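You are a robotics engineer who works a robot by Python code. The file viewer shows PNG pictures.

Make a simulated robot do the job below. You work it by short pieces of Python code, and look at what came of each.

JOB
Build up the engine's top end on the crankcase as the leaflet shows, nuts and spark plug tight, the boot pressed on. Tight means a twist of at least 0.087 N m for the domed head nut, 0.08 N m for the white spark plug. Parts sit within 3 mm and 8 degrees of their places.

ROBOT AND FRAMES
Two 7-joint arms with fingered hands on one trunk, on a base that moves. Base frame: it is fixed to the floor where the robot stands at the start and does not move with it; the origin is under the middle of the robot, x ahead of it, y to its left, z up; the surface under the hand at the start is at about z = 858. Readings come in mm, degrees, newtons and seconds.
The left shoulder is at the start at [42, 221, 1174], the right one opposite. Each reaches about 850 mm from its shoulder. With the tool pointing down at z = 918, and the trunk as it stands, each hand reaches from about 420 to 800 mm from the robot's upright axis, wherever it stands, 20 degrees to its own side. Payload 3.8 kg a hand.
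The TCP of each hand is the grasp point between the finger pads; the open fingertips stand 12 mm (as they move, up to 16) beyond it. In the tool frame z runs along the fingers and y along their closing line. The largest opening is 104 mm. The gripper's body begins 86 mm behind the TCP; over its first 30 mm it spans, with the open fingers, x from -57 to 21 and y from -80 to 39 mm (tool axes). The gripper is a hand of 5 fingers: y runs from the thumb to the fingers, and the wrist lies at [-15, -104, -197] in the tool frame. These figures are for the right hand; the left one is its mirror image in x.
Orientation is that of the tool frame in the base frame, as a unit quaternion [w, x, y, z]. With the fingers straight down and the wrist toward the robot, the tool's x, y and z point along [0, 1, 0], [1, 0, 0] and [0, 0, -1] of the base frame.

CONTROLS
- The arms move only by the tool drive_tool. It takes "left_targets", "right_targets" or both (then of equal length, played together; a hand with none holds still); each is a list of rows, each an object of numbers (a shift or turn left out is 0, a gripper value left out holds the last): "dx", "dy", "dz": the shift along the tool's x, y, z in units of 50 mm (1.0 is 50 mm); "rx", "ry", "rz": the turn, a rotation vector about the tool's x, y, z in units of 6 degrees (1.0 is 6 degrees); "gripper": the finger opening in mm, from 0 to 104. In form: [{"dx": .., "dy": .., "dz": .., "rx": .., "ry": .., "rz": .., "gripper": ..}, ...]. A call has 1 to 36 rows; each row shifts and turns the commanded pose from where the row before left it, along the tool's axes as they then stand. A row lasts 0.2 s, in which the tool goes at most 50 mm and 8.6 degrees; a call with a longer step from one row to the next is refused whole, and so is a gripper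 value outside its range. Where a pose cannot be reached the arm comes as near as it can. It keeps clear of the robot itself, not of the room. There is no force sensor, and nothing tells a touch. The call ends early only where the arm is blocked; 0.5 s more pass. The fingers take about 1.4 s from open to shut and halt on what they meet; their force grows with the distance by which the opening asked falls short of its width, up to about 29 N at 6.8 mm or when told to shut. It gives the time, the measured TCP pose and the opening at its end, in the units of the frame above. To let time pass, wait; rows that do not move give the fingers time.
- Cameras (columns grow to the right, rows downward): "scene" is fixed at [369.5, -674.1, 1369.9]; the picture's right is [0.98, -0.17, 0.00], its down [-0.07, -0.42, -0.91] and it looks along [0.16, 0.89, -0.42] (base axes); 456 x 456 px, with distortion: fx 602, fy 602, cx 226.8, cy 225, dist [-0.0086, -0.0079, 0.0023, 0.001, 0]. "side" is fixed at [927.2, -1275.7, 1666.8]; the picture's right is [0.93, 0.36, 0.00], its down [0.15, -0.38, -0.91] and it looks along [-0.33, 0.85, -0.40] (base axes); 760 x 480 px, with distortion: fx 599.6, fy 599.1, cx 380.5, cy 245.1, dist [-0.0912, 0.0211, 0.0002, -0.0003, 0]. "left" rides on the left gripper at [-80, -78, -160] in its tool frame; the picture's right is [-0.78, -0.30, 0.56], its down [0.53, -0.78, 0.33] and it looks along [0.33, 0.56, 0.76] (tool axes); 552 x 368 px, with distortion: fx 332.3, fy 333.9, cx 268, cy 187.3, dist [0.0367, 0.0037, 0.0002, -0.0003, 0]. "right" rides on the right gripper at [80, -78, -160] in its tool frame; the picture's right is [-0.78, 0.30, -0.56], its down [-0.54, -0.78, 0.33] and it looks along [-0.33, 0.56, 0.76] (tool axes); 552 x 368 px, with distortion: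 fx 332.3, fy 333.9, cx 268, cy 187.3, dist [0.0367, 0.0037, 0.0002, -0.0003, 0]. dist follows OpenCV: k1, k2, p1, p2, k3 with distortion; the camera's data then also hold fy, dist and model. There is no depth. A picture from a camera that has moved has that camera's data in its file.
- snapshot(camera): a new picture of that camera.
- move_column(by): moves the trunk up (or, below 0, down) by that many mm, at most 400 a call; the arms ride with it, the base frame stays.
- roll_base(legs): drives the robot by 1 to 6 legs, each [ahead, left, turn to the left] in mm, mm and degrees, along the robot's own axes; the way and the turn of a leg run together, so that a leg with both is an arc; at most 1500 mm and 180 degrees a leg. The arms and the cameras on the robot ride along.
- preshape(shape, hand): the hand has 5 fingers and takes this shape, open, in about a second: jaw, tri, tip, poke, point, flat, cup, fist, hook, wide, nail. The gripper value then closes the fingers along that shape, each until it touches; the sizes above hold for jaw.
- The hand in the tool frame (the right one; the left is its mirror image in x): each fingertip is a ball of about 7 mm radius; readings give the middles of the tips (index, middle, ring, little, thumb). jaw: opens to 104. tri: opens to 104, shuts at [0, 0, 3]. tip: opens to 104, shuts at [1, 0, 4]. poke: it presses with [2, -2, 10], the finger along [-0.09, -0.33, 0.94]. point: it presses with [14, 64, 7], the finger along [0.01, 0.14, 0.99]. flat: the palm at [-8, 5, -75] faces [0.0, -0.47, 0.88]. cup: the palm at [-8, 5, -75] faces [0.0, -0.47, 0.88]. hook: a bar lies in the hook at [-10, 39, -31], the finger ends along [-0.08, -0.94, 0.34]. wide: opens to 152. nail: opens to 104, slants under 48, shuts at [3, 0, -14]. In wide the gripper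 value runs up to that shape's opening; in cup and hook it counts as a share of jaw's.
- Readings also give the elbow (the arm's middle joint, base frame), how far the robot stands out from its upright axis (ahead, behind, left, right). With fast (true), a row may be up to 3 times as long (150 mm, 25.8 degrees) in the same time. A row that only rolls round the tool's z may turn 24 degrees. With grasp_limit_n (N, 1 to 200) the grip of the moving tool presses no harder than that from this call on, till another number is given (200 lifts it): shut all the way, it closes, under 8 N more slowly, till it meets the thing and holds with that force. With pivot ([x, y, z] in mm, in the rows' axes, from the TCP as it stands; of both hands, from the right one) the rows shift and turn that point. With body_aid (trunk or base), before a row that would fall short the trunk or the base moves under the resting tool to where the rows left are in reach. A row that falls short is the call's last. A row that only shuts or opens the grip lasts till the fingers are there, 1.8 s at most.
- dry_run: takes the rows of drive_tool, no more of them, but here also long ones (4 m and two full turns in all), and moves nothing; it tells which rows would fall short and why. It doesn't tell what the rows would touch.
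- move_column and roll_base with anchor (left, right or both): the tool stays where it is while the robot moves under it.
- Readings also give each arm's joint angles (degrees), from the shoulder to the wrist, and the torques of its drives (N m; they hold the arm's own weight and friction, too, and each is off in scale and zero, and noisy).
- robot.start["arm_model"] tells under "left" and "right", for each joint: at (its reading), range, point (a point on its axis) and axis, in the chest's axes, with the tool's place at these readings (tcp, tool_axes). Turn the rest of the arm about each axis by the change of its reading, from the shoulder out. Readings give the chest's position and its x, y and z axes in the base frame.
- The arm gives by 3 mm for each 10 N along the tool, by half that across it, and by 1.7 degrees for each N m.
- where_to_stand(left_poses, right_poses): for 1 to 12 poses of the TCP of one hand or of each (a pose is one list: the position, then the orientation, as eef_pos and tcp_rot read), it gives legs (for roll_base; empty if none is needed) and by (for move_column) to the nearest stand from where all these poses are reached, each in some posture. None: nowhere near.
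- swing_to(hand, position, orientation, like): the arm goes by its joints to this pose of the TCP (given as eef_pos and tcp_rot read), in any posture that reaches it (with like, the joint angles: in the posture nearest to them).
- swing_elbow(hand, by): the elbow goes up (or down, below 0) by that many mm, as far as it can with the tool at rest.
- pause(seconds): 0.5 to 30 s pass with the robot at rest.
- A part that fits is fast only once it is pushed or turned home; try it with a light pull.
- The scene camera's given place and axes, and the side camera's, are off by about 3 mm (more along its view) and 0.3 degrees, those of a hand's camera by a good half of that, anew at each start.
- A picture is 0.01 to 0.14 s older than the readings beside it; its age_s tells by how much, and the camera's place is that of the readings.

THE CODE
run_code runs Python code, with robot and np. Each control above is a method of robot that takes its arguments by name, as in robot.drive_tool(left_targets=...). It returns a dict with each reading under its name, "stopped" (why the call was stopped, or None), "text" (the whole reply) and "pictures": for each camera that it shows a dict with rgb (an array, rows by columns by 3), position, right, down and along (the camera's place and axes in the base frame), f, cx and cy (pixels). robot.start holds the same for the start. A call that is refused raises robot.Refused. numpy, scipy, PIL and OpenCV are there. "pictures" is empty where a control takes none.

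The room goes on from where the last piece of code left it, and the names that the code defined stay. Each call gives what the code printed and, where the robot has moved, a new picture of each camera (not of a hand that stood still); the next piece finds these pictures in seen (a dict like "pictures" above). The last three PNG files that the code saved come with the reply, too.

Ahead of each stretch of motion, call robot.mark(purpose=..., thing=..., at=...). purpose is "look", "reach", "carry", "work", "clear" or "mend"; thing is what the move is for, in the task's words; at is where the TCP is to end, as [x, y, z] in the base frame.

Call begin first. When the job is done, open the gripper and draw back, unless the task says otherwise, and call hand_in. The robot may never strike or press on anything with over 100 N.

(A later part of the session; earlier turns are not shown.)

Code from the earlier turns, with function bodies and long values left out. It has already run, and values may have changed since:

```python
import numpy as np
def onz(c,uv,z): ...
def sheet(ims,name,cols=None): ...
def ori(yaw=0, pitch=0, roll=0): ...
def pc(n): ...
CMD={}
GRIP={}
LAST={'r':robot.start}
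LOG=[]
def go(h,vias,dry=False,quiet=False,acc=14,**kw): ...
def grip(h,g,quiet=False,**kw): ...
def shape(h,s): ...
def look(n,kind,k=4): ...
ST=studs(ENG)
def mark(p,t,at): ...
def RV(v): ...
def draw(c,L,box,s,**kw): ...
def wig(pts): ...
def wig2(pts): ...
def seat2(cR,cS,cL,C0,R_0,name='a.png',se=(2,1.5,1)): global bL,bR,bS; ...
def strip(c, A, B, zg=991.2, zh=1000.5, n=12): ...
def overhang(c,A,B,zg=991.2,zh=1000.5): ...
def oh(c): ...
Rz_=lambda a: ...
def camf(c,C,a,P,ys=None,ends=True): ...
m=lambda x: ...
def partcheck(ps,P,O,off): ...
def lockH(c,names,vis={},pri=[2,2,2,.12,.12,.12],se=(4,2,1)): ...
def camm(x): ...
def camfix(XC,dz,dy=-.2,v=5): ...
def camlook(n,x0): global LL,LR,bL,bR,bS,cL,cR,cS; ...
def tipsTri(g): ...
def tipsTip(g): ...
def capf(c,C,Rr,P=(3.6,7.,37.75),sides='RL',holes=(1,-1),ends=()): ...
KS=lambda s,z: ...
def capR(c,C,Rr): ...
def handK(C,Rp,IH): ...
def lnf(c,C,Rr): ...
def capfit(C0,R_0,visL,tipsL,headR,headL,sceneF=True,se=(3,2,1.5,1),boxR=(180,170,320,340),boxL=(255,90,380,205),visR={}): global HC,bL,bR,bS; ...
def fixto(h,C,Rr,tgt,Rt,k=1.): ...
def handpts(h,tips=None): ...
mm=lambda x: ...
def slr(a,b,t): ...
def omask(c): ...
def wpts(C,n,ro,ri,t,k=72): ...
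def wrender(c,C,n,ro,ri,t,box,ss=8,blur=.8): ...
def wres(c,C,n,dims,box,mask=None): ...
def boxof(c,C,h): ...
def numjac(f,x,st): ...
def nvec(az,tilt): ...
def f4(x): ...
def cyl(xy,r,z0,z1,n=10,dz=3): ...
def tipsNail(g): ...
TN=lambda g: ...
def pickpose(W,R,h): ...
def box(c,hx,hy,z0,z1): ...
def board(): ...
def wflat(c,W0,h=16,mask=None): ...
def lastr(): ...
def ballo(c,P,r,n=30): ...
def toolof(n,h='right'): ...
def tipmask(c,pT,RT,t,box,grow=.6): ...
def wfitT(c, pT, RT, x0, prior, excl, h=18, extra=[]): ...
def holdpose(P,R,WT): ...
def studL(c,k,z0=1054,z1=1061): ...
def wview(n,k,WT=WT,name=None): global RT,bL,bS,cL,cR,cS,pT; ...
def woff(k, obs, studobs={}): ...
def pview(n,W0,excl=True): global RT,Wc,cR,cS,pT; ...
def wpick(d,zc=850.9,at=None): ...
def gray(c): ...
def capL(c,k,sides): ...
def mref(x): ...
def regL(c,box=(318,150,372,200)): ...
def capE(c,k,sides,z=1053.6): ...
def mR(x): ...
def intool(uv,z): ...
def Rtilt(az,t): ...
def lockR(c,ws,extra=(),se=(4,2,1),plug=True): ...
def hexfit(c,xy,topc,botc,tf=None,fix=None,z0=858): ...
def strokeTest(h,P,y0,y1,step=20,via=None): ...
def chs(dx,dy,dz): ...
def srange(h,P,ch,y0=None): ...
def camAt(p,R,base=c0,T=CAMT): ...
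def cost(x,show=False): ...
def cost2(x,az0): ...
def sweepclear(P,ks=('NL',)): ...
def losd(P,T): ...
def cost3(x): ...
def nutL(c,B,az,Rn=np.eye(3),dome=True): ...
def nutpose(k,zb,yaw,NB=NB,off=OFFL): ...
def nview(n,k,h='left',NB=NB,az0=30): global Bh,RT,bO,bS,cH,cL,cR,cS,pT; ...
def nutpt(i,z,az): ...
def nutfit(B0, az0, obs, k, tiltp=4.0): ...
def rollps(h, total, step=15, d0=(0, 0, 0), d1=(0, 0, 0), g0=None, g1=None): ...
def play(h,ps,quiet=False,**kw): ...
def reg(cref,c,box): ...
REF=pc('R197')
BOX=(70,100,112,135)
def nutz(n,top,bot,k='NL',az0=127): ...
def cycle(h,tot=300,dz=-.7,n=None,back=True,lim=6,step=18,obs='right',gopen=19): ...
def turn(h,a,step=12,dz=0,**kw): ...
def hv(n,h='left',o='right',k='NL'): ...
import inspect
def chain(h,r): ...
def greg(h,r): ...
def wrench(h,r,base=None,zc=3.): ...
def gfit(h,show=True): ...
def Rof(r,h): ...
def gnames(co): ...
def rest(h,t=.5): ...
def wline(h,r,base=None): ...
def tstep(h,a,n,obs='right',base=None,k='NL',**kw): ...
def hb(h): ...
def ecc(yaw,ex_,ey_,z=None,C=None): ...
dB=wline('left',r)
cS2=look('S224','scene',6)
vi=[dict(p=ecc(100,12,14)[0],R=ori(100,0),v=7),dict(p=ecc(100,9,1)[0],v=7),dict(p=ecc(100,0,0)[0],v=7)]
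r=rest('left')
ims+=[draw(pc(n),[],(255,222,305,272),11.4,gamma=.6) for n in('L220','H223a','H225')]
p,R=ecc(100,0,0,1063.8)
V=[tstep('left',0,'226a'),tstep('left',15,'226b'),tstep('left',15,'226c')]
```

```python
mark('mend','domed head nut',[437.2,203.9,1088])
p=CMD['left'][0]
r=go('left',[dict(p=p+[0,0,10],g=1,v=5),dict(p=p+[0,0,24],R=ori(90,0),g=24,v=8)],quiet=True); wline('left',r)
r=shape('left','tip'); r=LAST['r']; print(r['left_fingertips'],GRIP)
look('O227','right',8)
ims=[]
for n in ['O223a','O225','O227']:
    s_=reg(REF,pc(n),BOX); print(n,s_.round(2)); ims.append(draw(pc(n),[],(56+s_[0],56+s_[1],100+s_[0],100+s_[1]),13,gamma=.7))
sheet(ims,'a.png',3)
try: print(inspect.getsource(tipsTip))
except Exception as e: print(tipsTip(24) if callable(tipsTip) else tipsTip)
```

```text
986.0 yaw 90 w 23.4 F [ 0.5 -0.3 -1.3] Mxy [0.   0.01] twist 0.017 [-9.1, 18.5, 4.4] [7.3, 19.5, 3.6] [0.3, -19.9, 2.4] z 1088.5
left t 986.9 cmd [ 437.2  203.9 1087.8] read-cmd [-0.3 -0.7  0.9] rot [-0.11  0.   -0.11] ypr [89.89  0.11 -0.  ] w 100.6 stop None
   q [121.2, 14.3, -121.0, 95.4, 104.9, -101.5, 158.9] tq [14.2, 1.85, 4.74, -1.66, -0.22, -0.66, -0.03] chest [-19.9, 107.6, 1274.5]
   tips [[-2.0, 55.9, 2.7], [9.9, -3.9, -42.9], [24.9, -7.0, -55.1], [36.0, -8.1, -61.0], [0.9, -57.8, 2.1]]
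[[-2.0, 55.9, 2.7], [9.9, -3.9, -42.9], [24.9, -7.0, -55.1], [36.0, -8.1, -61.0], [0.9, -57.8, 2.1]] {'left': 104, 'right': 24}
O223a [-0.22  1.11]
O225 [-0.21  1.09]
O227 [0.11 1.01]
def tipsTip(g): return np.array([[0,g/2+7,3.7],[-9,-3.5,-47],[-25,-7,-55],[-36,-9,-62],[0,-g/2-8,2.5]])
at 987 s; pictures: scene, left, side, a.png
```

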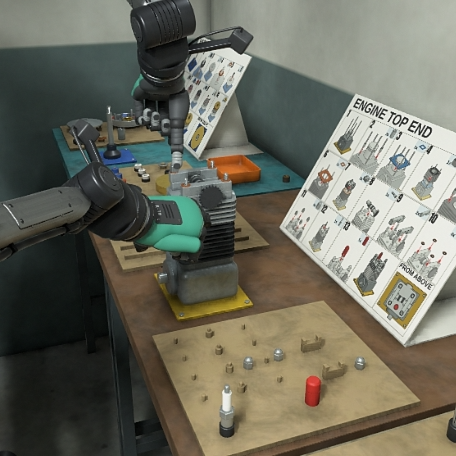

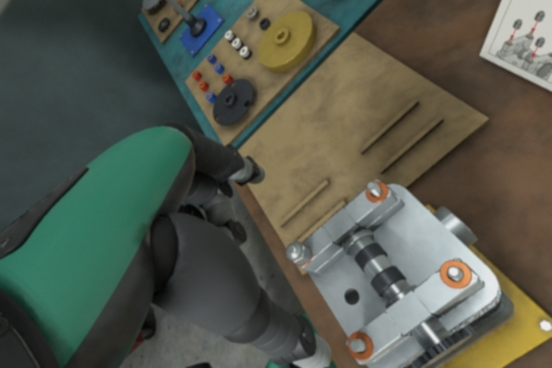

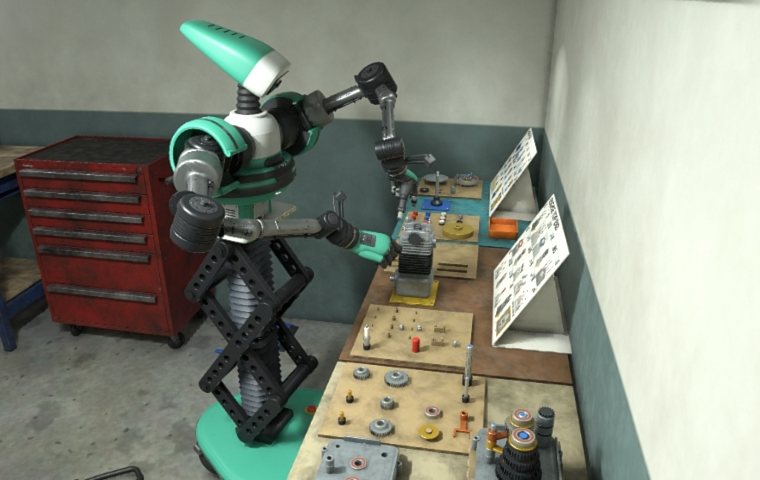

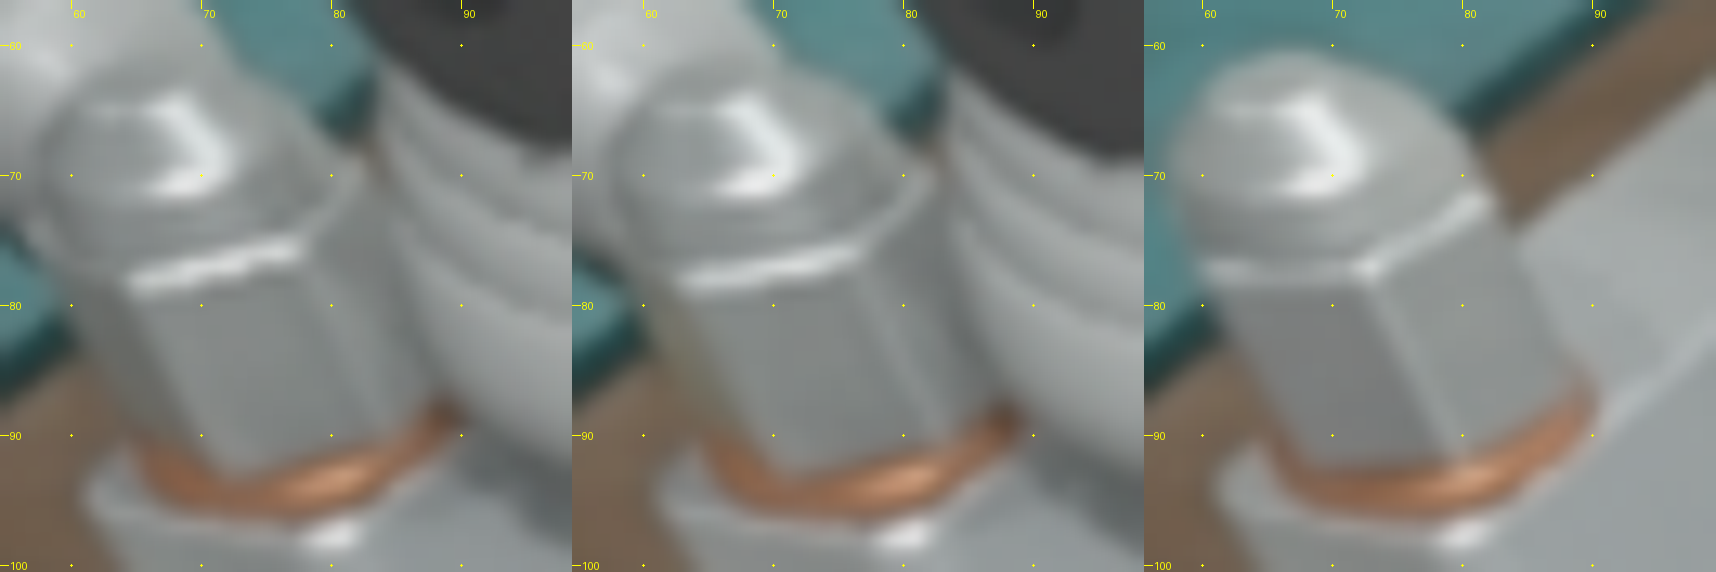

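```python
for n,t in (('R214',[(73.9,75.9),(60.8,76.8),(81.3,70.3)]),('R220',[(70.6,77.7),(80.7,72.8),(59,76.6)]),('O223a',[(64.8,78.2),(77.5,75.5)]),('O225',[(63.4,78.2),(76.3,75.9)]),('O227',[(72.9,77),(81.5,72),(60.3,77)])): x=nutz(n,t,[])
print('flat normals',(x[1]+30)%60)
yw=(x[1]+30)%60+60
mark('work','domed head nut',[437.2,203.9,1064.2])
p,R=ecc(yw,0,0,1064.2)
grip('left',26,quiet=True)
r=go('left',[dict(p=p+[0,0,8],R=R,v=9),dict(p=p,v=4)],quiet=True); r=rest('left'); dB=wline('left',r); print(r['left_eef_pos'])
V=[(look('H228','left',4),look('O228','right',4))]
sheet([draw(v[0],[],(245,215,305,275),9,gamma=.6) for v in V]+[draw(v[1],[],(48,48,108,108),9,gamma=.7) for v in V],'a.png',3)
```

```text
R214 shift [0.2  0.88] z 1055.88 az 3.2 res [-0.3 -0.  -0.  -0.3  1.3 -0.1]
R220 shift [-0.18  1.13] z 1055.43 az 48.7 res [-0.3 -0.1  0.7 -0.1 -0.3  0.1]
O223a shift [-0.22  1.11] z 1055.31 az 23.0 res [-0.2  0.   0.2 -0. ]
O225 shift [-0.21  1.09] z 1055.32 az 16.5 res [-0.1 -0.1  0.2  0.1]
O227 shift [0.11 1.01] z 1055.44 az 57.2 res [-0.4  0.1  1.  -0.3 -0.2  0.1]
flat normals 27.170364192769128
990.6 yaw 87 w 27.2 F [-0.1  0.1 -0.1] Mxy [0. 0.] twist -0.012 [0.0, 19.5, 3.2] [9.4, -4.0, -47.3] [0.2, -20.8, 3.1] z 1067.5
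[437.2, 204.0, 1067.5]
at 991 s; pictures: scene, left, side, a.png
```

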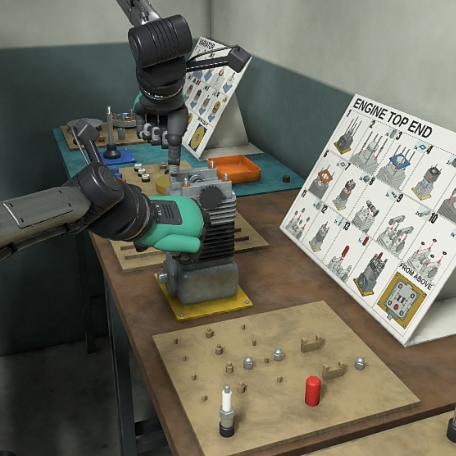

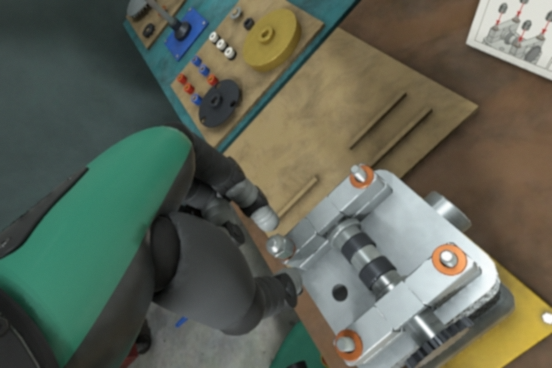

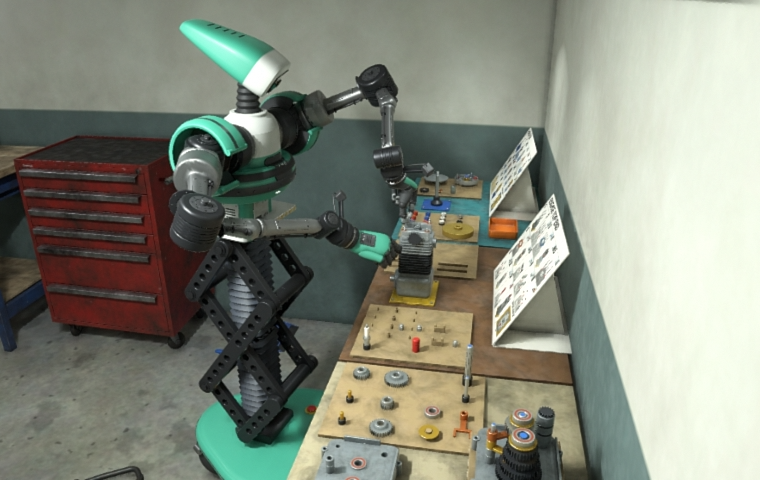

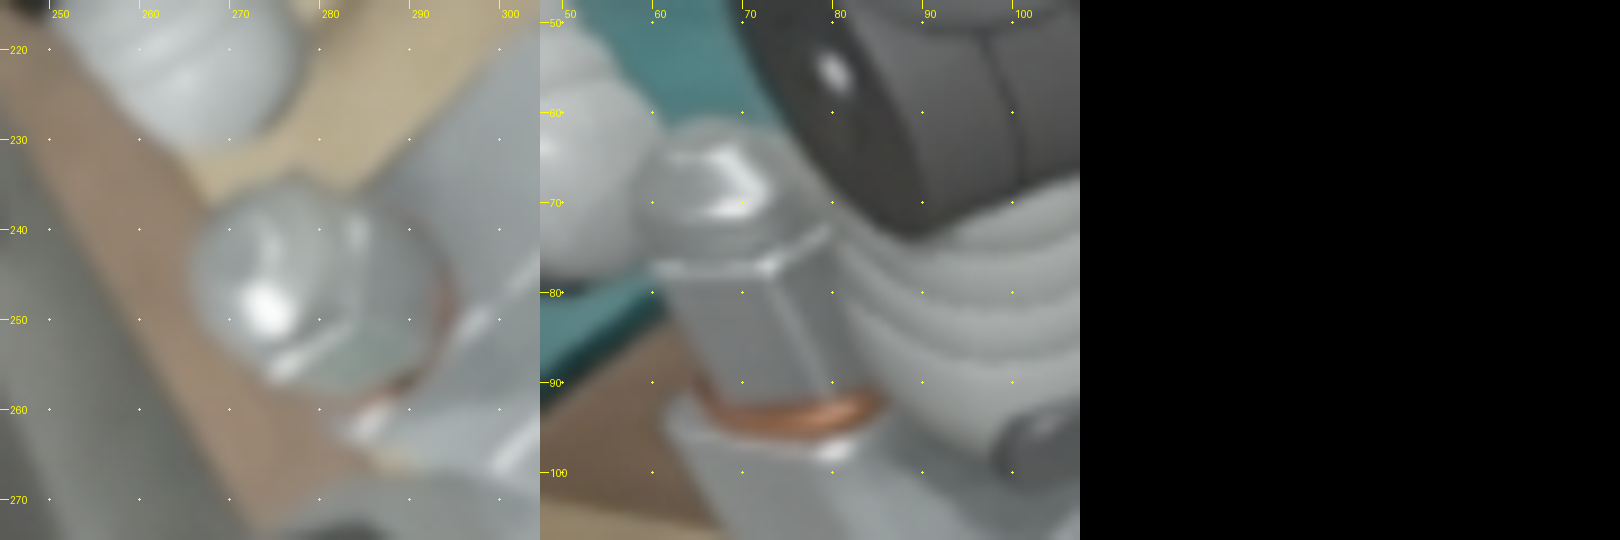

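```python
p,R=ecc(yw,-.3,1.2,1062.6); go('left',[dict(p=p,R=R,v=3)],quiet=True)
grip('left',0,quiet=True,grasp_limit_n=18)
V=[tstep('left',0,'229a',base=dB)]
t=LAST['r']['left_fingertips']
if t[4][1]<-5 and t[0][1]>3 and abs(t[0][0])<4:
    V+=[tstep('left',14,'229b',base=dB)]
sheet([draw(v[0],[],(245,215,305,275),9,gamma=.6) for v in V]+[draw(v[1],[],(48,48,108,108),9,gamma=.7) for v in V],'a.png',len(V))
```

```text
993.4 yaw 88 w 10.0 F [-1.9 -0.4 -1.2] Mxy [-0.   -0.01] twist 0.054 [-2.7, 9.6, 4.8] [7.5, -2.8, -55.5] [-1.1, -11.4, 2.1] z 1064.4
994.8 yaw 73 w 10.0 F [-3.1  0.   0. ] Mxy [-0.   -0.01] twist 0.092 [-2.6, 11.2, 3.7] [7.7, -3.5, -58.7] [-2.7, -11.6, 2.3] z 1064.5
at 995 s; pictures: scene, left, side, a.png
```

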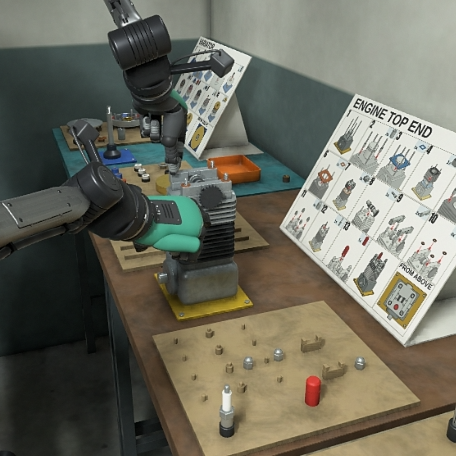

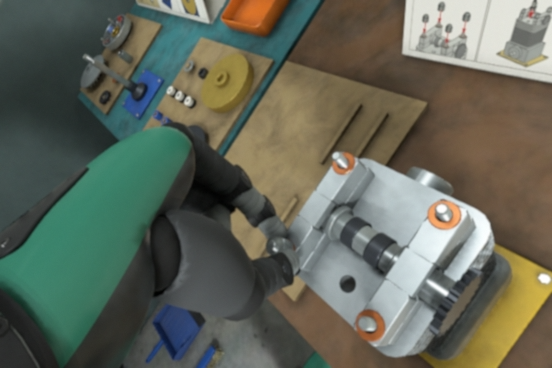

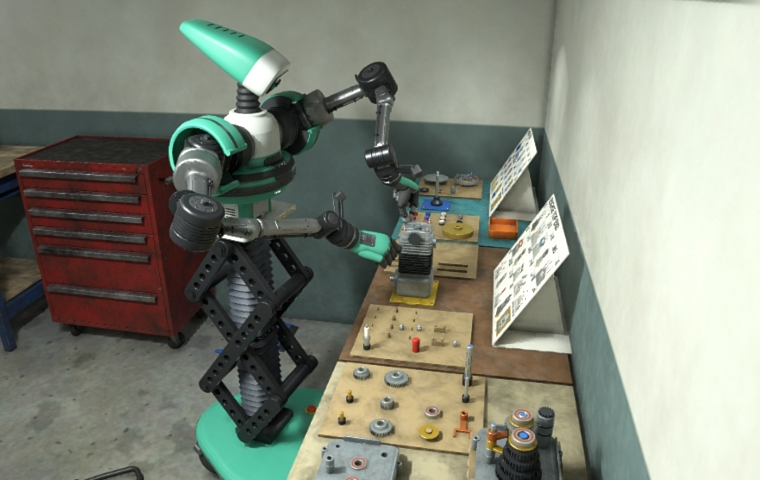

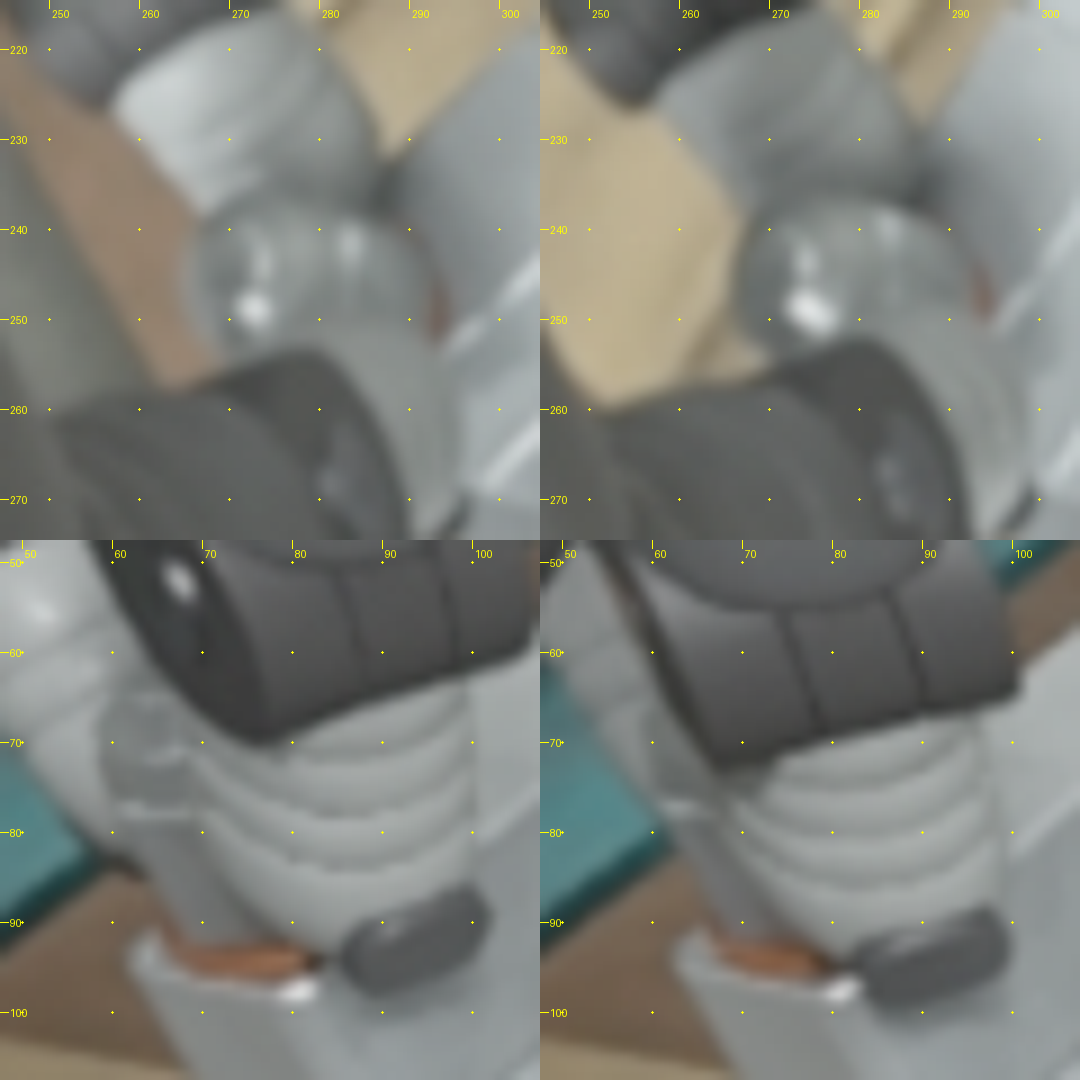

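```python
V=V[-1:]
for n in 'cd':
    t=LAST['r']['left_fingertips']
    if t[4][1]<-6 and t[0][1]>4 and abs(t[0][0])<6 and abs(t[4][0])<7: V+=[tstep('left',12,'229'+n,base=dB)]
sheet([draw(v[0],[],(245,215,305,275),9,gamma=.6) for v in V]+[draw(v[1],[],(48,48,108,108),9,gamma=.7) for v in V],'a.png',len(V))
```

```text
996.2 yaw 61 w 8.2 F [ 9.3 -1.8 -1.9] Mxy [0.   0.01] twist -0.066 [-3.5, 4.0, 1.6] [7.7, -3.5, -58.7] [-3.8, -3.4, -0.2] z 1064.0
at 996 s; pictures: scene, left, side, a.png
```

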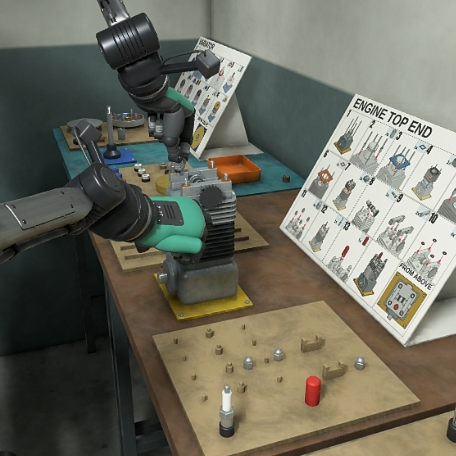

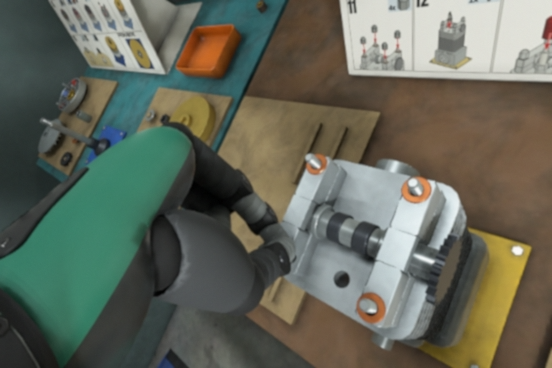

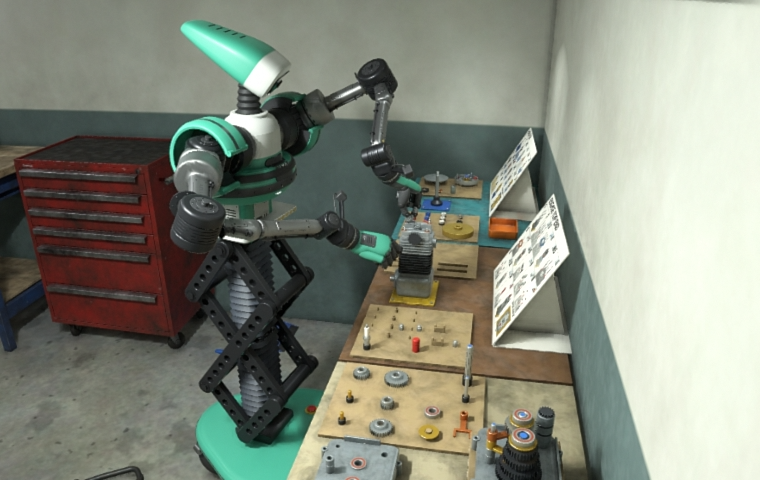

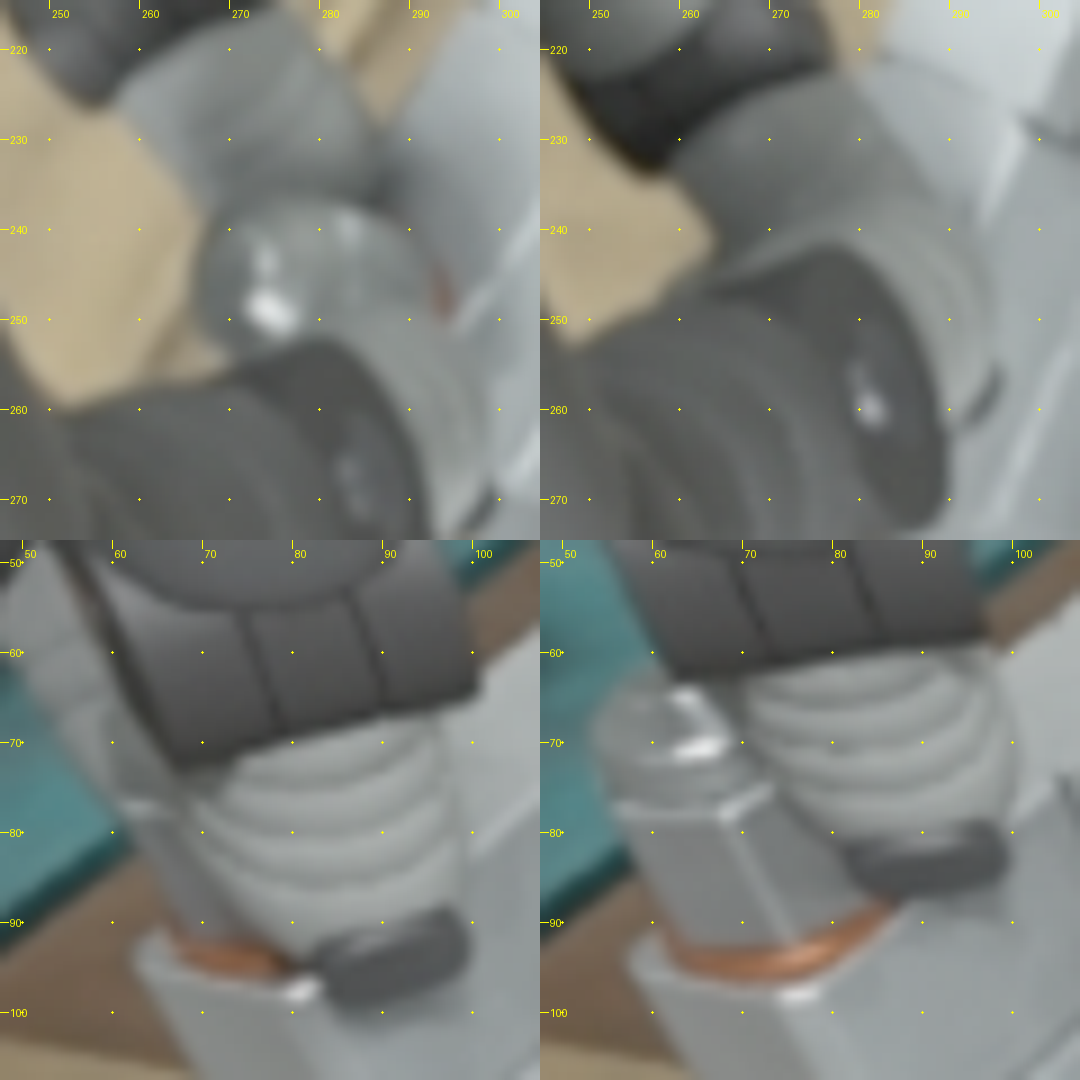

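```python
mark('mend','domed head nut',[437.2,203.9,1063])
grip('left',24,quiet=True)
p,R=ecc(86,2.4,.6,1063.2); go('left',[dict(p=p,R=R,v=4)],quiet=True); r=rest('left'); dB=wline('left',r); print(r['left_eef_pos'])
V=[(look('H230','left',4),look('O230','right',6))]
def nutin(c,uv,z=14.7):
    # dome top seen at uv in a hand camera -> its place in that hand's tool frame
    pT,RT=toolof(c,'left' if CAMH=='left' else 'right'); X=onz(pc(c),uv,1055.35+z); return RT.T@(X-pT)
CAMH='left'
sheet([draw(v[0],[],(245,215,305,275),9,gamma=.6) for v in V]+[draw(v[1],[],(48,48,108,108),9,gamma=.7) for v in V],'a.png',2)
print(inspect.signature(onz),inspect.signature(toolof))
```

```text
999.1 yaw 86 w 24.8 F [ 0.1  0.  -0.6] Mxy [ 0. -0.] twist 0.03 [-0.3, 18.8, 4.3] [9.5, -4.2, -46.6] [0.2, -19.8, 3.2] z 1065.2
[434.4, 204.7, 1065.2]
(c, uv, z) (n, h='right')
at 999 s; pictures: scene, left, side, a.png
```

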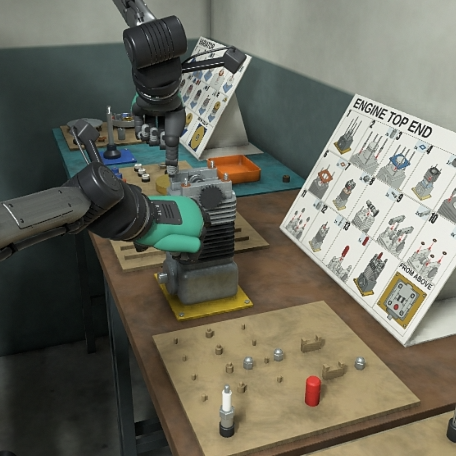

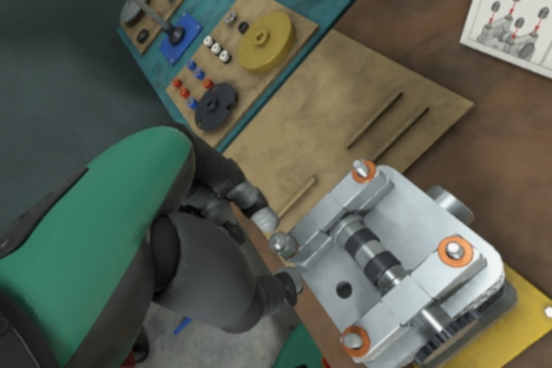

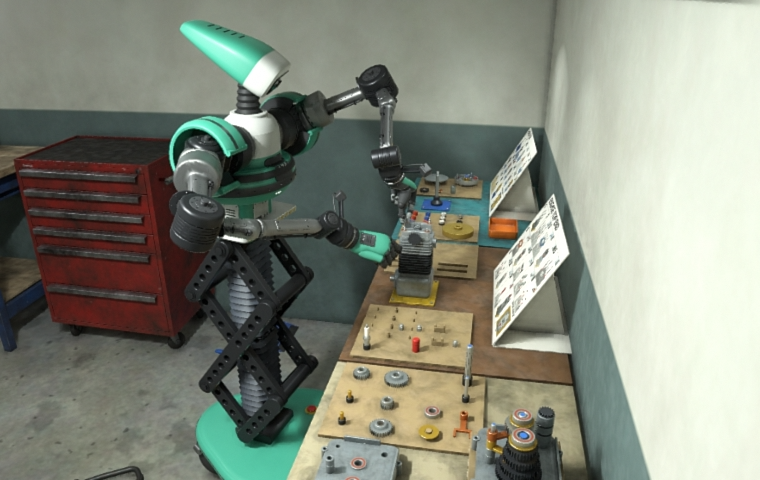

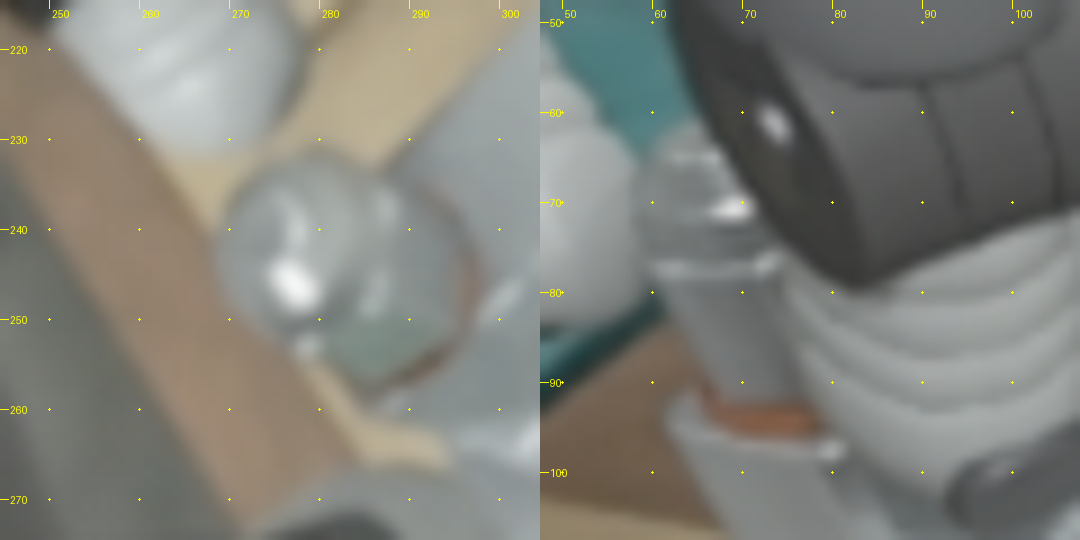

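```python
mark('work','domed head nut',CMD['left'][0])
grip('left',0,quiet=True,grasp_limit_n=27)
V=[tstep('left',0,'231a',base=dB)]
sheet([draw(v[0],[],(245,215,305,275),9,gamma=.6) for v in V]+[draw(v[1],[],(48,48,108,108),9,gamma=.7) for v in V],'a.png',2)
```

```text
1000.9 yaw 86 w 5.1 F [ 0.1 -1.4  1.3] Mxy [-0.    0.01] twist -0.047 [-0.9, 8.1, 2.5] [8.6, -2.1, -54.0] [-1.0, -7.4, 1.4] z 1063.3
at 1001 s; pictures: scene, left, side, a.png
```

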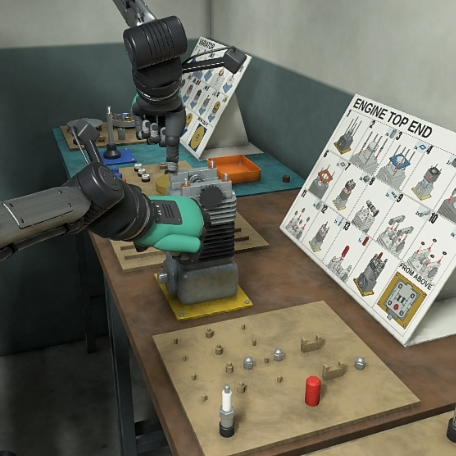

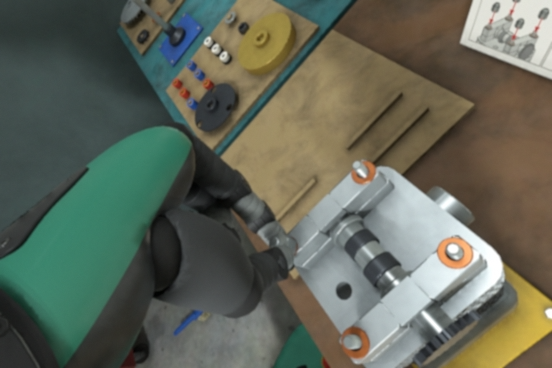

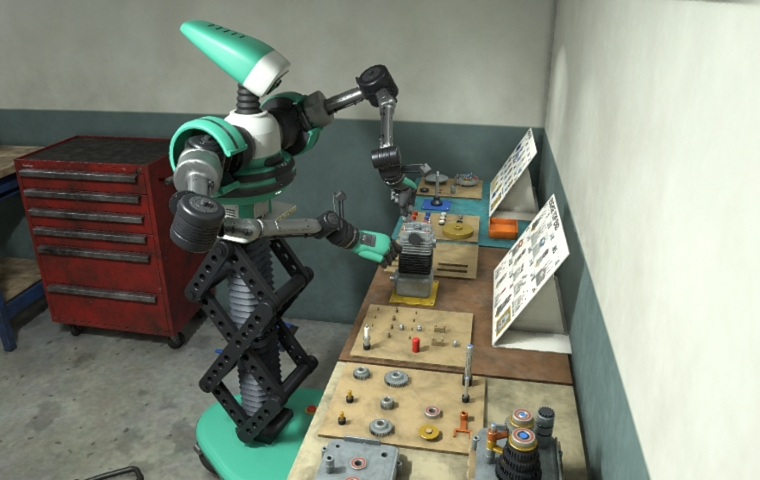

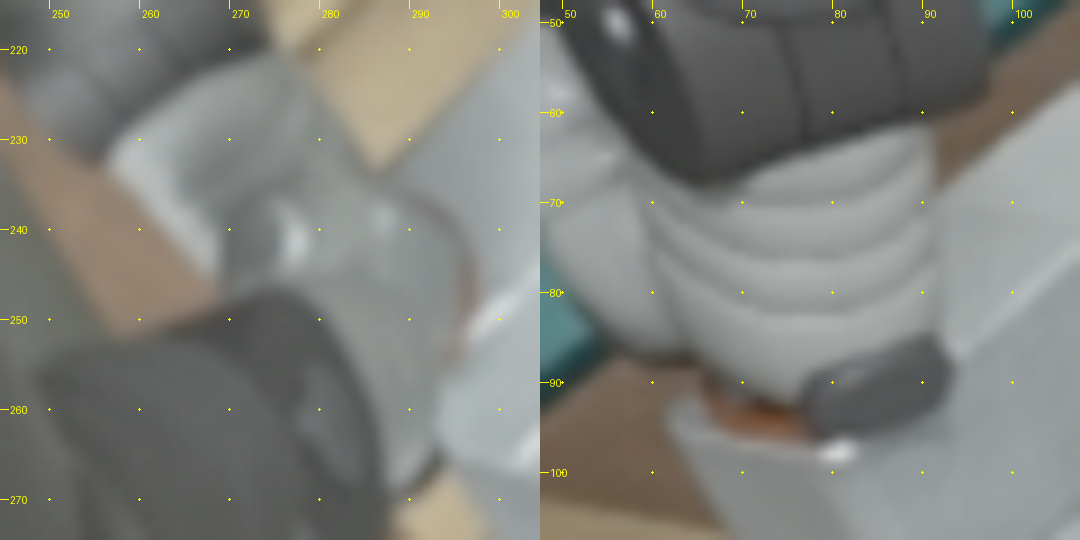

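```python
def pstep(h,a,n,piv,base=None,obs='right',d=(0,0,0)):
    p,R=CMD[h]; c=p+R@np.array(piv,float); m=int(np.ceil(abs(a)/6)); ps=[]
    for i in range(m):
        Rz=RV([0,0,-a*(i+1)/m]); ps.append((c+Rz@(p-c)+R@np.array(d,float)*(i+1)/m,Rz@R,GRIP[h]))
    play(h,ps,quiet=True); r=rest(h); wline(h,r,base); return look('H%s'%n,h,4),look('O%s'%n,obs,4)
V+=[pstep('left',10,'231b',(-1,-9,0),dB)]
t=LAST['r']['left_fingertips']
if t[4][1]<-5 and t[0][1]>5 and abs(t[0][0])<6 and abs(t[4][0])<6: V+=[pstep('left',8,'231c',(-1,-9,0),dB)]
sheet([draw(v[0],[],(245,215,305,275),9,gamma=.6) for v in V]+[draw(v[1],[],(48,48,108,108),9,gamma=.7) for v in V],'a.png',len(V))
```

```text
1002.3 yaw 76 w 5.3 F [-3.7 -0.7  1.8] Mxy [-0. -0.] twist 0.03 [-1.5, 6.7, 3.8] [8.7, -2.9, -58.8] [-1.0, -7.4, 1.4] z 1065.7
1003.5 yaw 68 w 5.0 F [-4.5  0.1  1.9] Mxy [-0. -0.] twist 0.046 [-1.5, 6.7, 3.8] [8.7, -2.9, -58.8] [-2.0, -4.9, 1.3] z 1065.9
at 1004 s; pictures: scene, left, side, a.png
```

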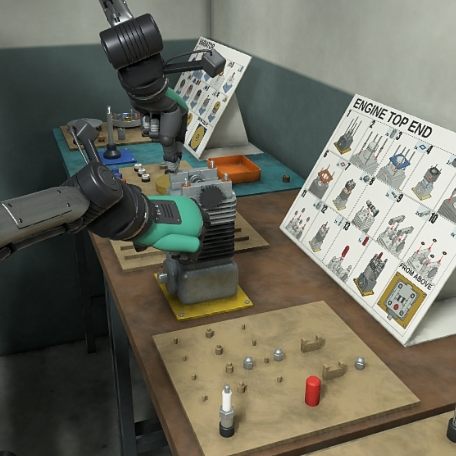

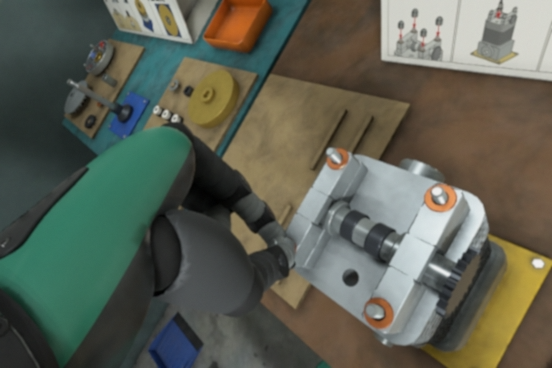

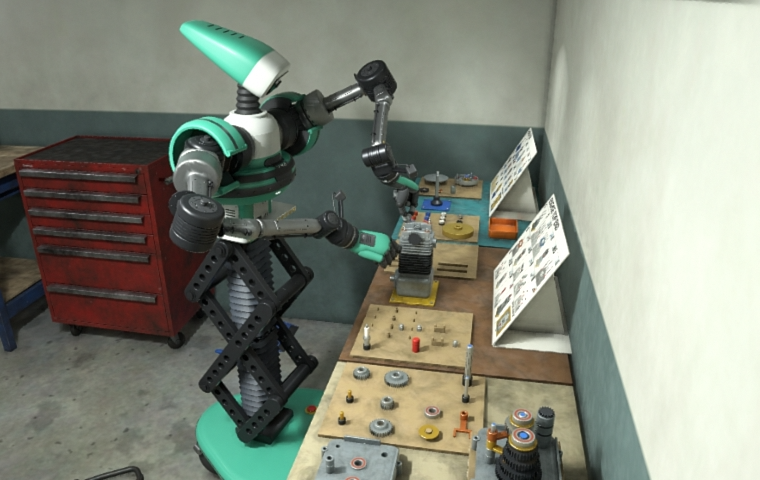

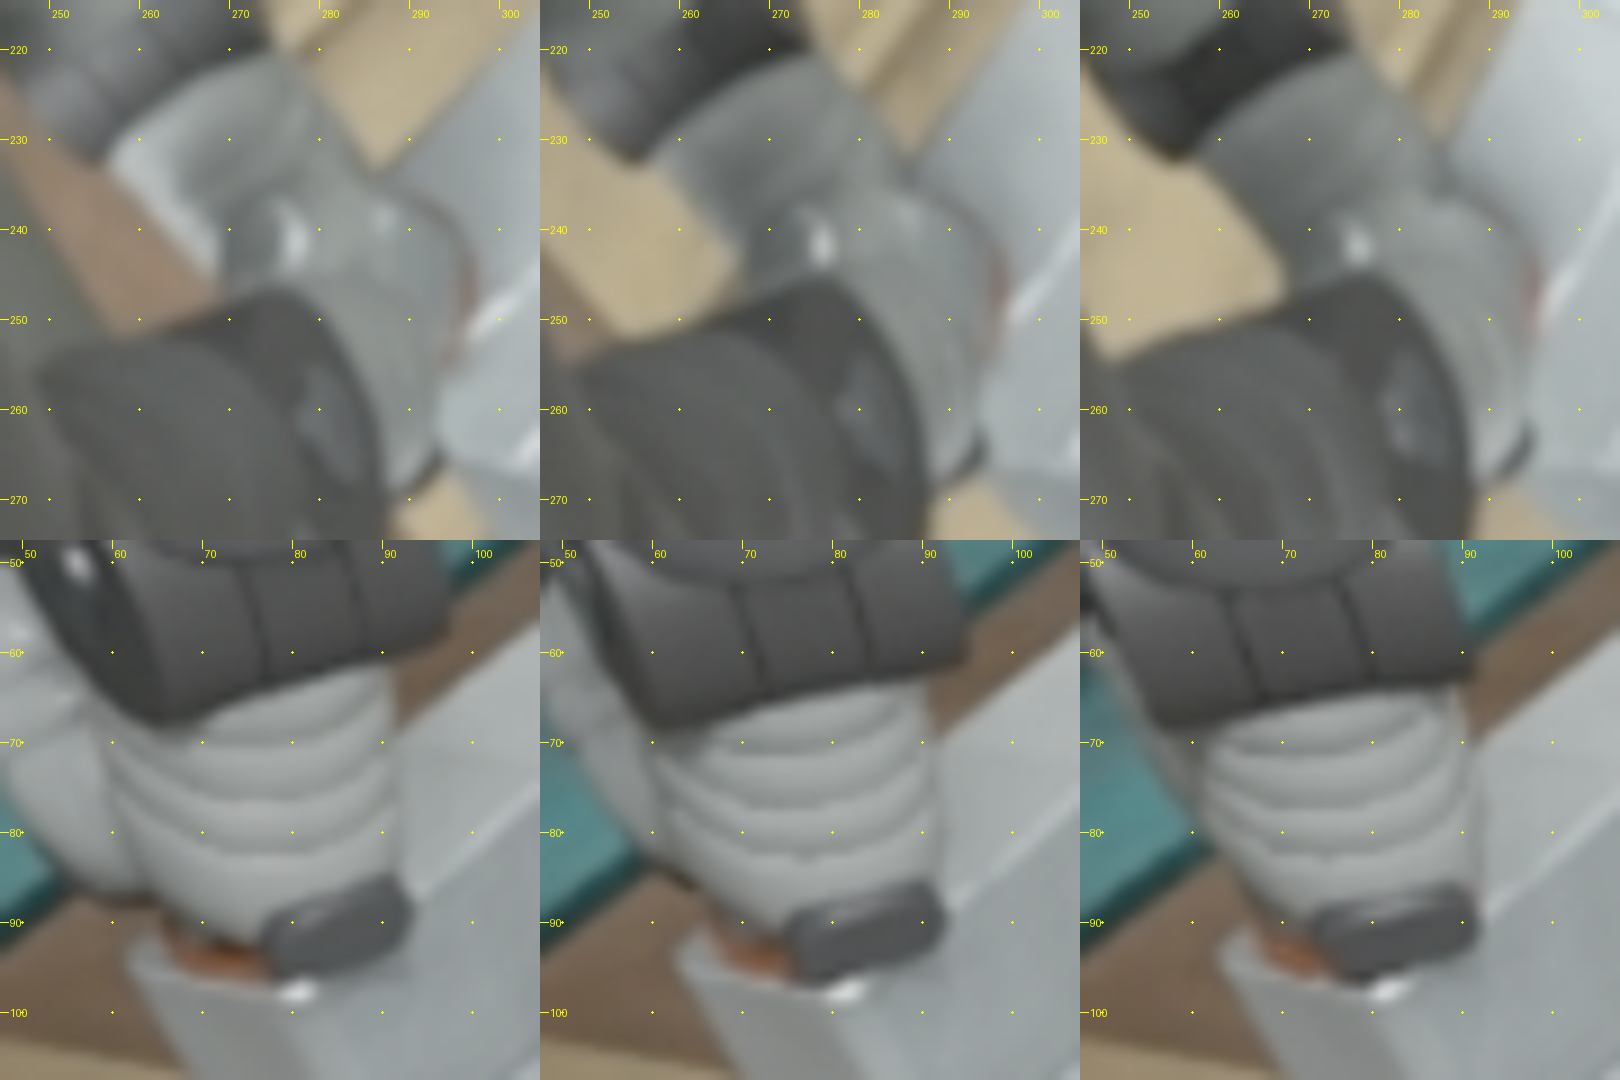

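```python
V=V[-1:]
for n in 'de':
    t=LAST['r']['left_fingertips']
    if t[0][1]-t[4][1]>10 and abs(t[0][0])<6 and abs(t[4][0])<6: V+=[pstep('left',10,'231'+n,(-1.5,-2,0),dB)]
sheet([draw(v[0],[],(245,215,305,275),9,gamma=.6) for v in V]+[draw(v[1],[],(48,48,108,108),9,gamma=.7) for v in V],'a.png',len(V))
```

```text
1004.9 yaw 58 w 5.0 F [-5.5  1.9  1. ] Mxy [-0.01 -0.  ] twist 0.067 [-1.5, 6.7, 3.8] [8.7, -2.9, -58.8] [-2.9, -5.9, 1.1] z 1064.6
1006.5 yaw 48 w 3.4 F [-6.2  1.5  3.1] Mxy [-0. -0.] twist 0.1 [-0.5, 8.5, 4.5] [8.7, -2.9, -58.8] [-1.8, -6.5, 2.1] z 1064.6
at 1007 s; pictures: scene, left, side, a.png
```

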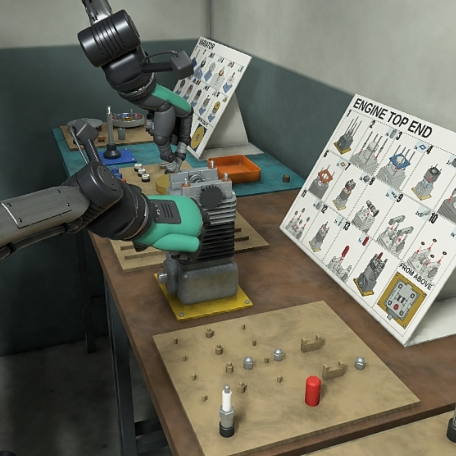

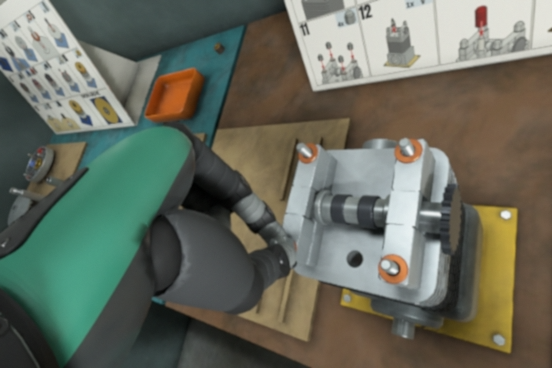

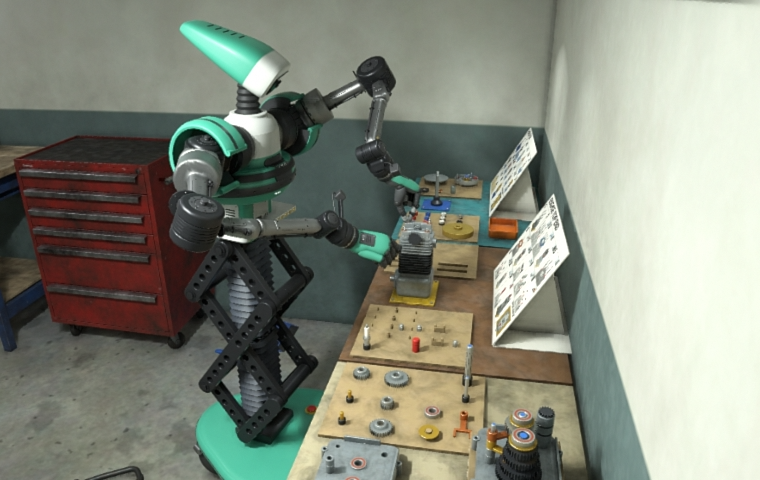

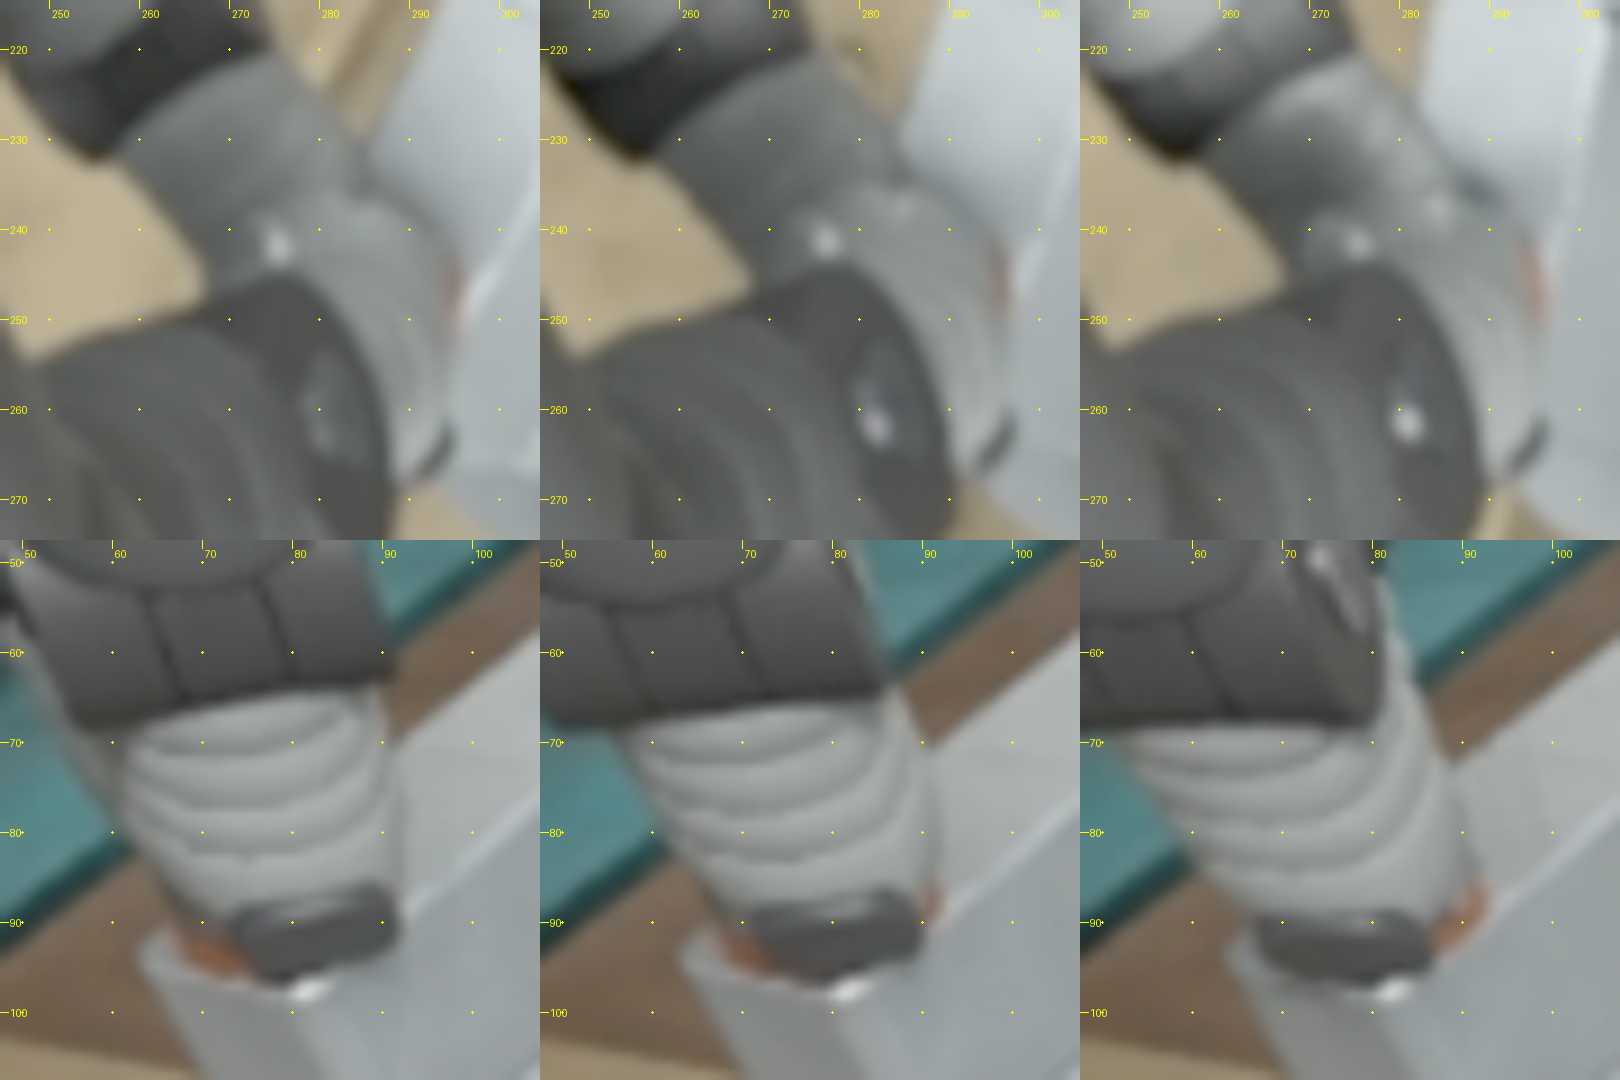

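```python
V=V[-1:]
for n in 'fg':
    t=LAST['r']['left_fingertips']
    if t[0][1]-t[4][1]>10 and abs(t[0][0])<6 and abs(t[4][0])<6: V+=[pstep('left',10,'231'+n,(-1.5,1,0),dB)]
sheet([draw(v[0],[],(245,215,305,275),9,gamma=.6) for v in V]+[draw(v[1],[],(48,48,108,108),9,gamma=.7) for v in V],'a.png',len(V))
```

```text
1007.8 yaw 38 w 3.3 F [-5.7  1.9  2.7] Mxy [-0.01 -0.  ] twist 0.079 [-0.5, 8.5, 4.5] [8.7, -2.9, -58.8] [-1.8, -6.5, 2.1] z 1064.3
1009.2 yaw 28 w 2.2 F [ 0.5 -0.2  3.7] Mxy [0. 0.] twist -0.026 [-1.6, 5.2, 2.9] [8.7, -2.9, -58.8] [-4.7, -3.9, 1.3] z 1064.6
at 1009 s; pictures: scene, left, side, a.png
```

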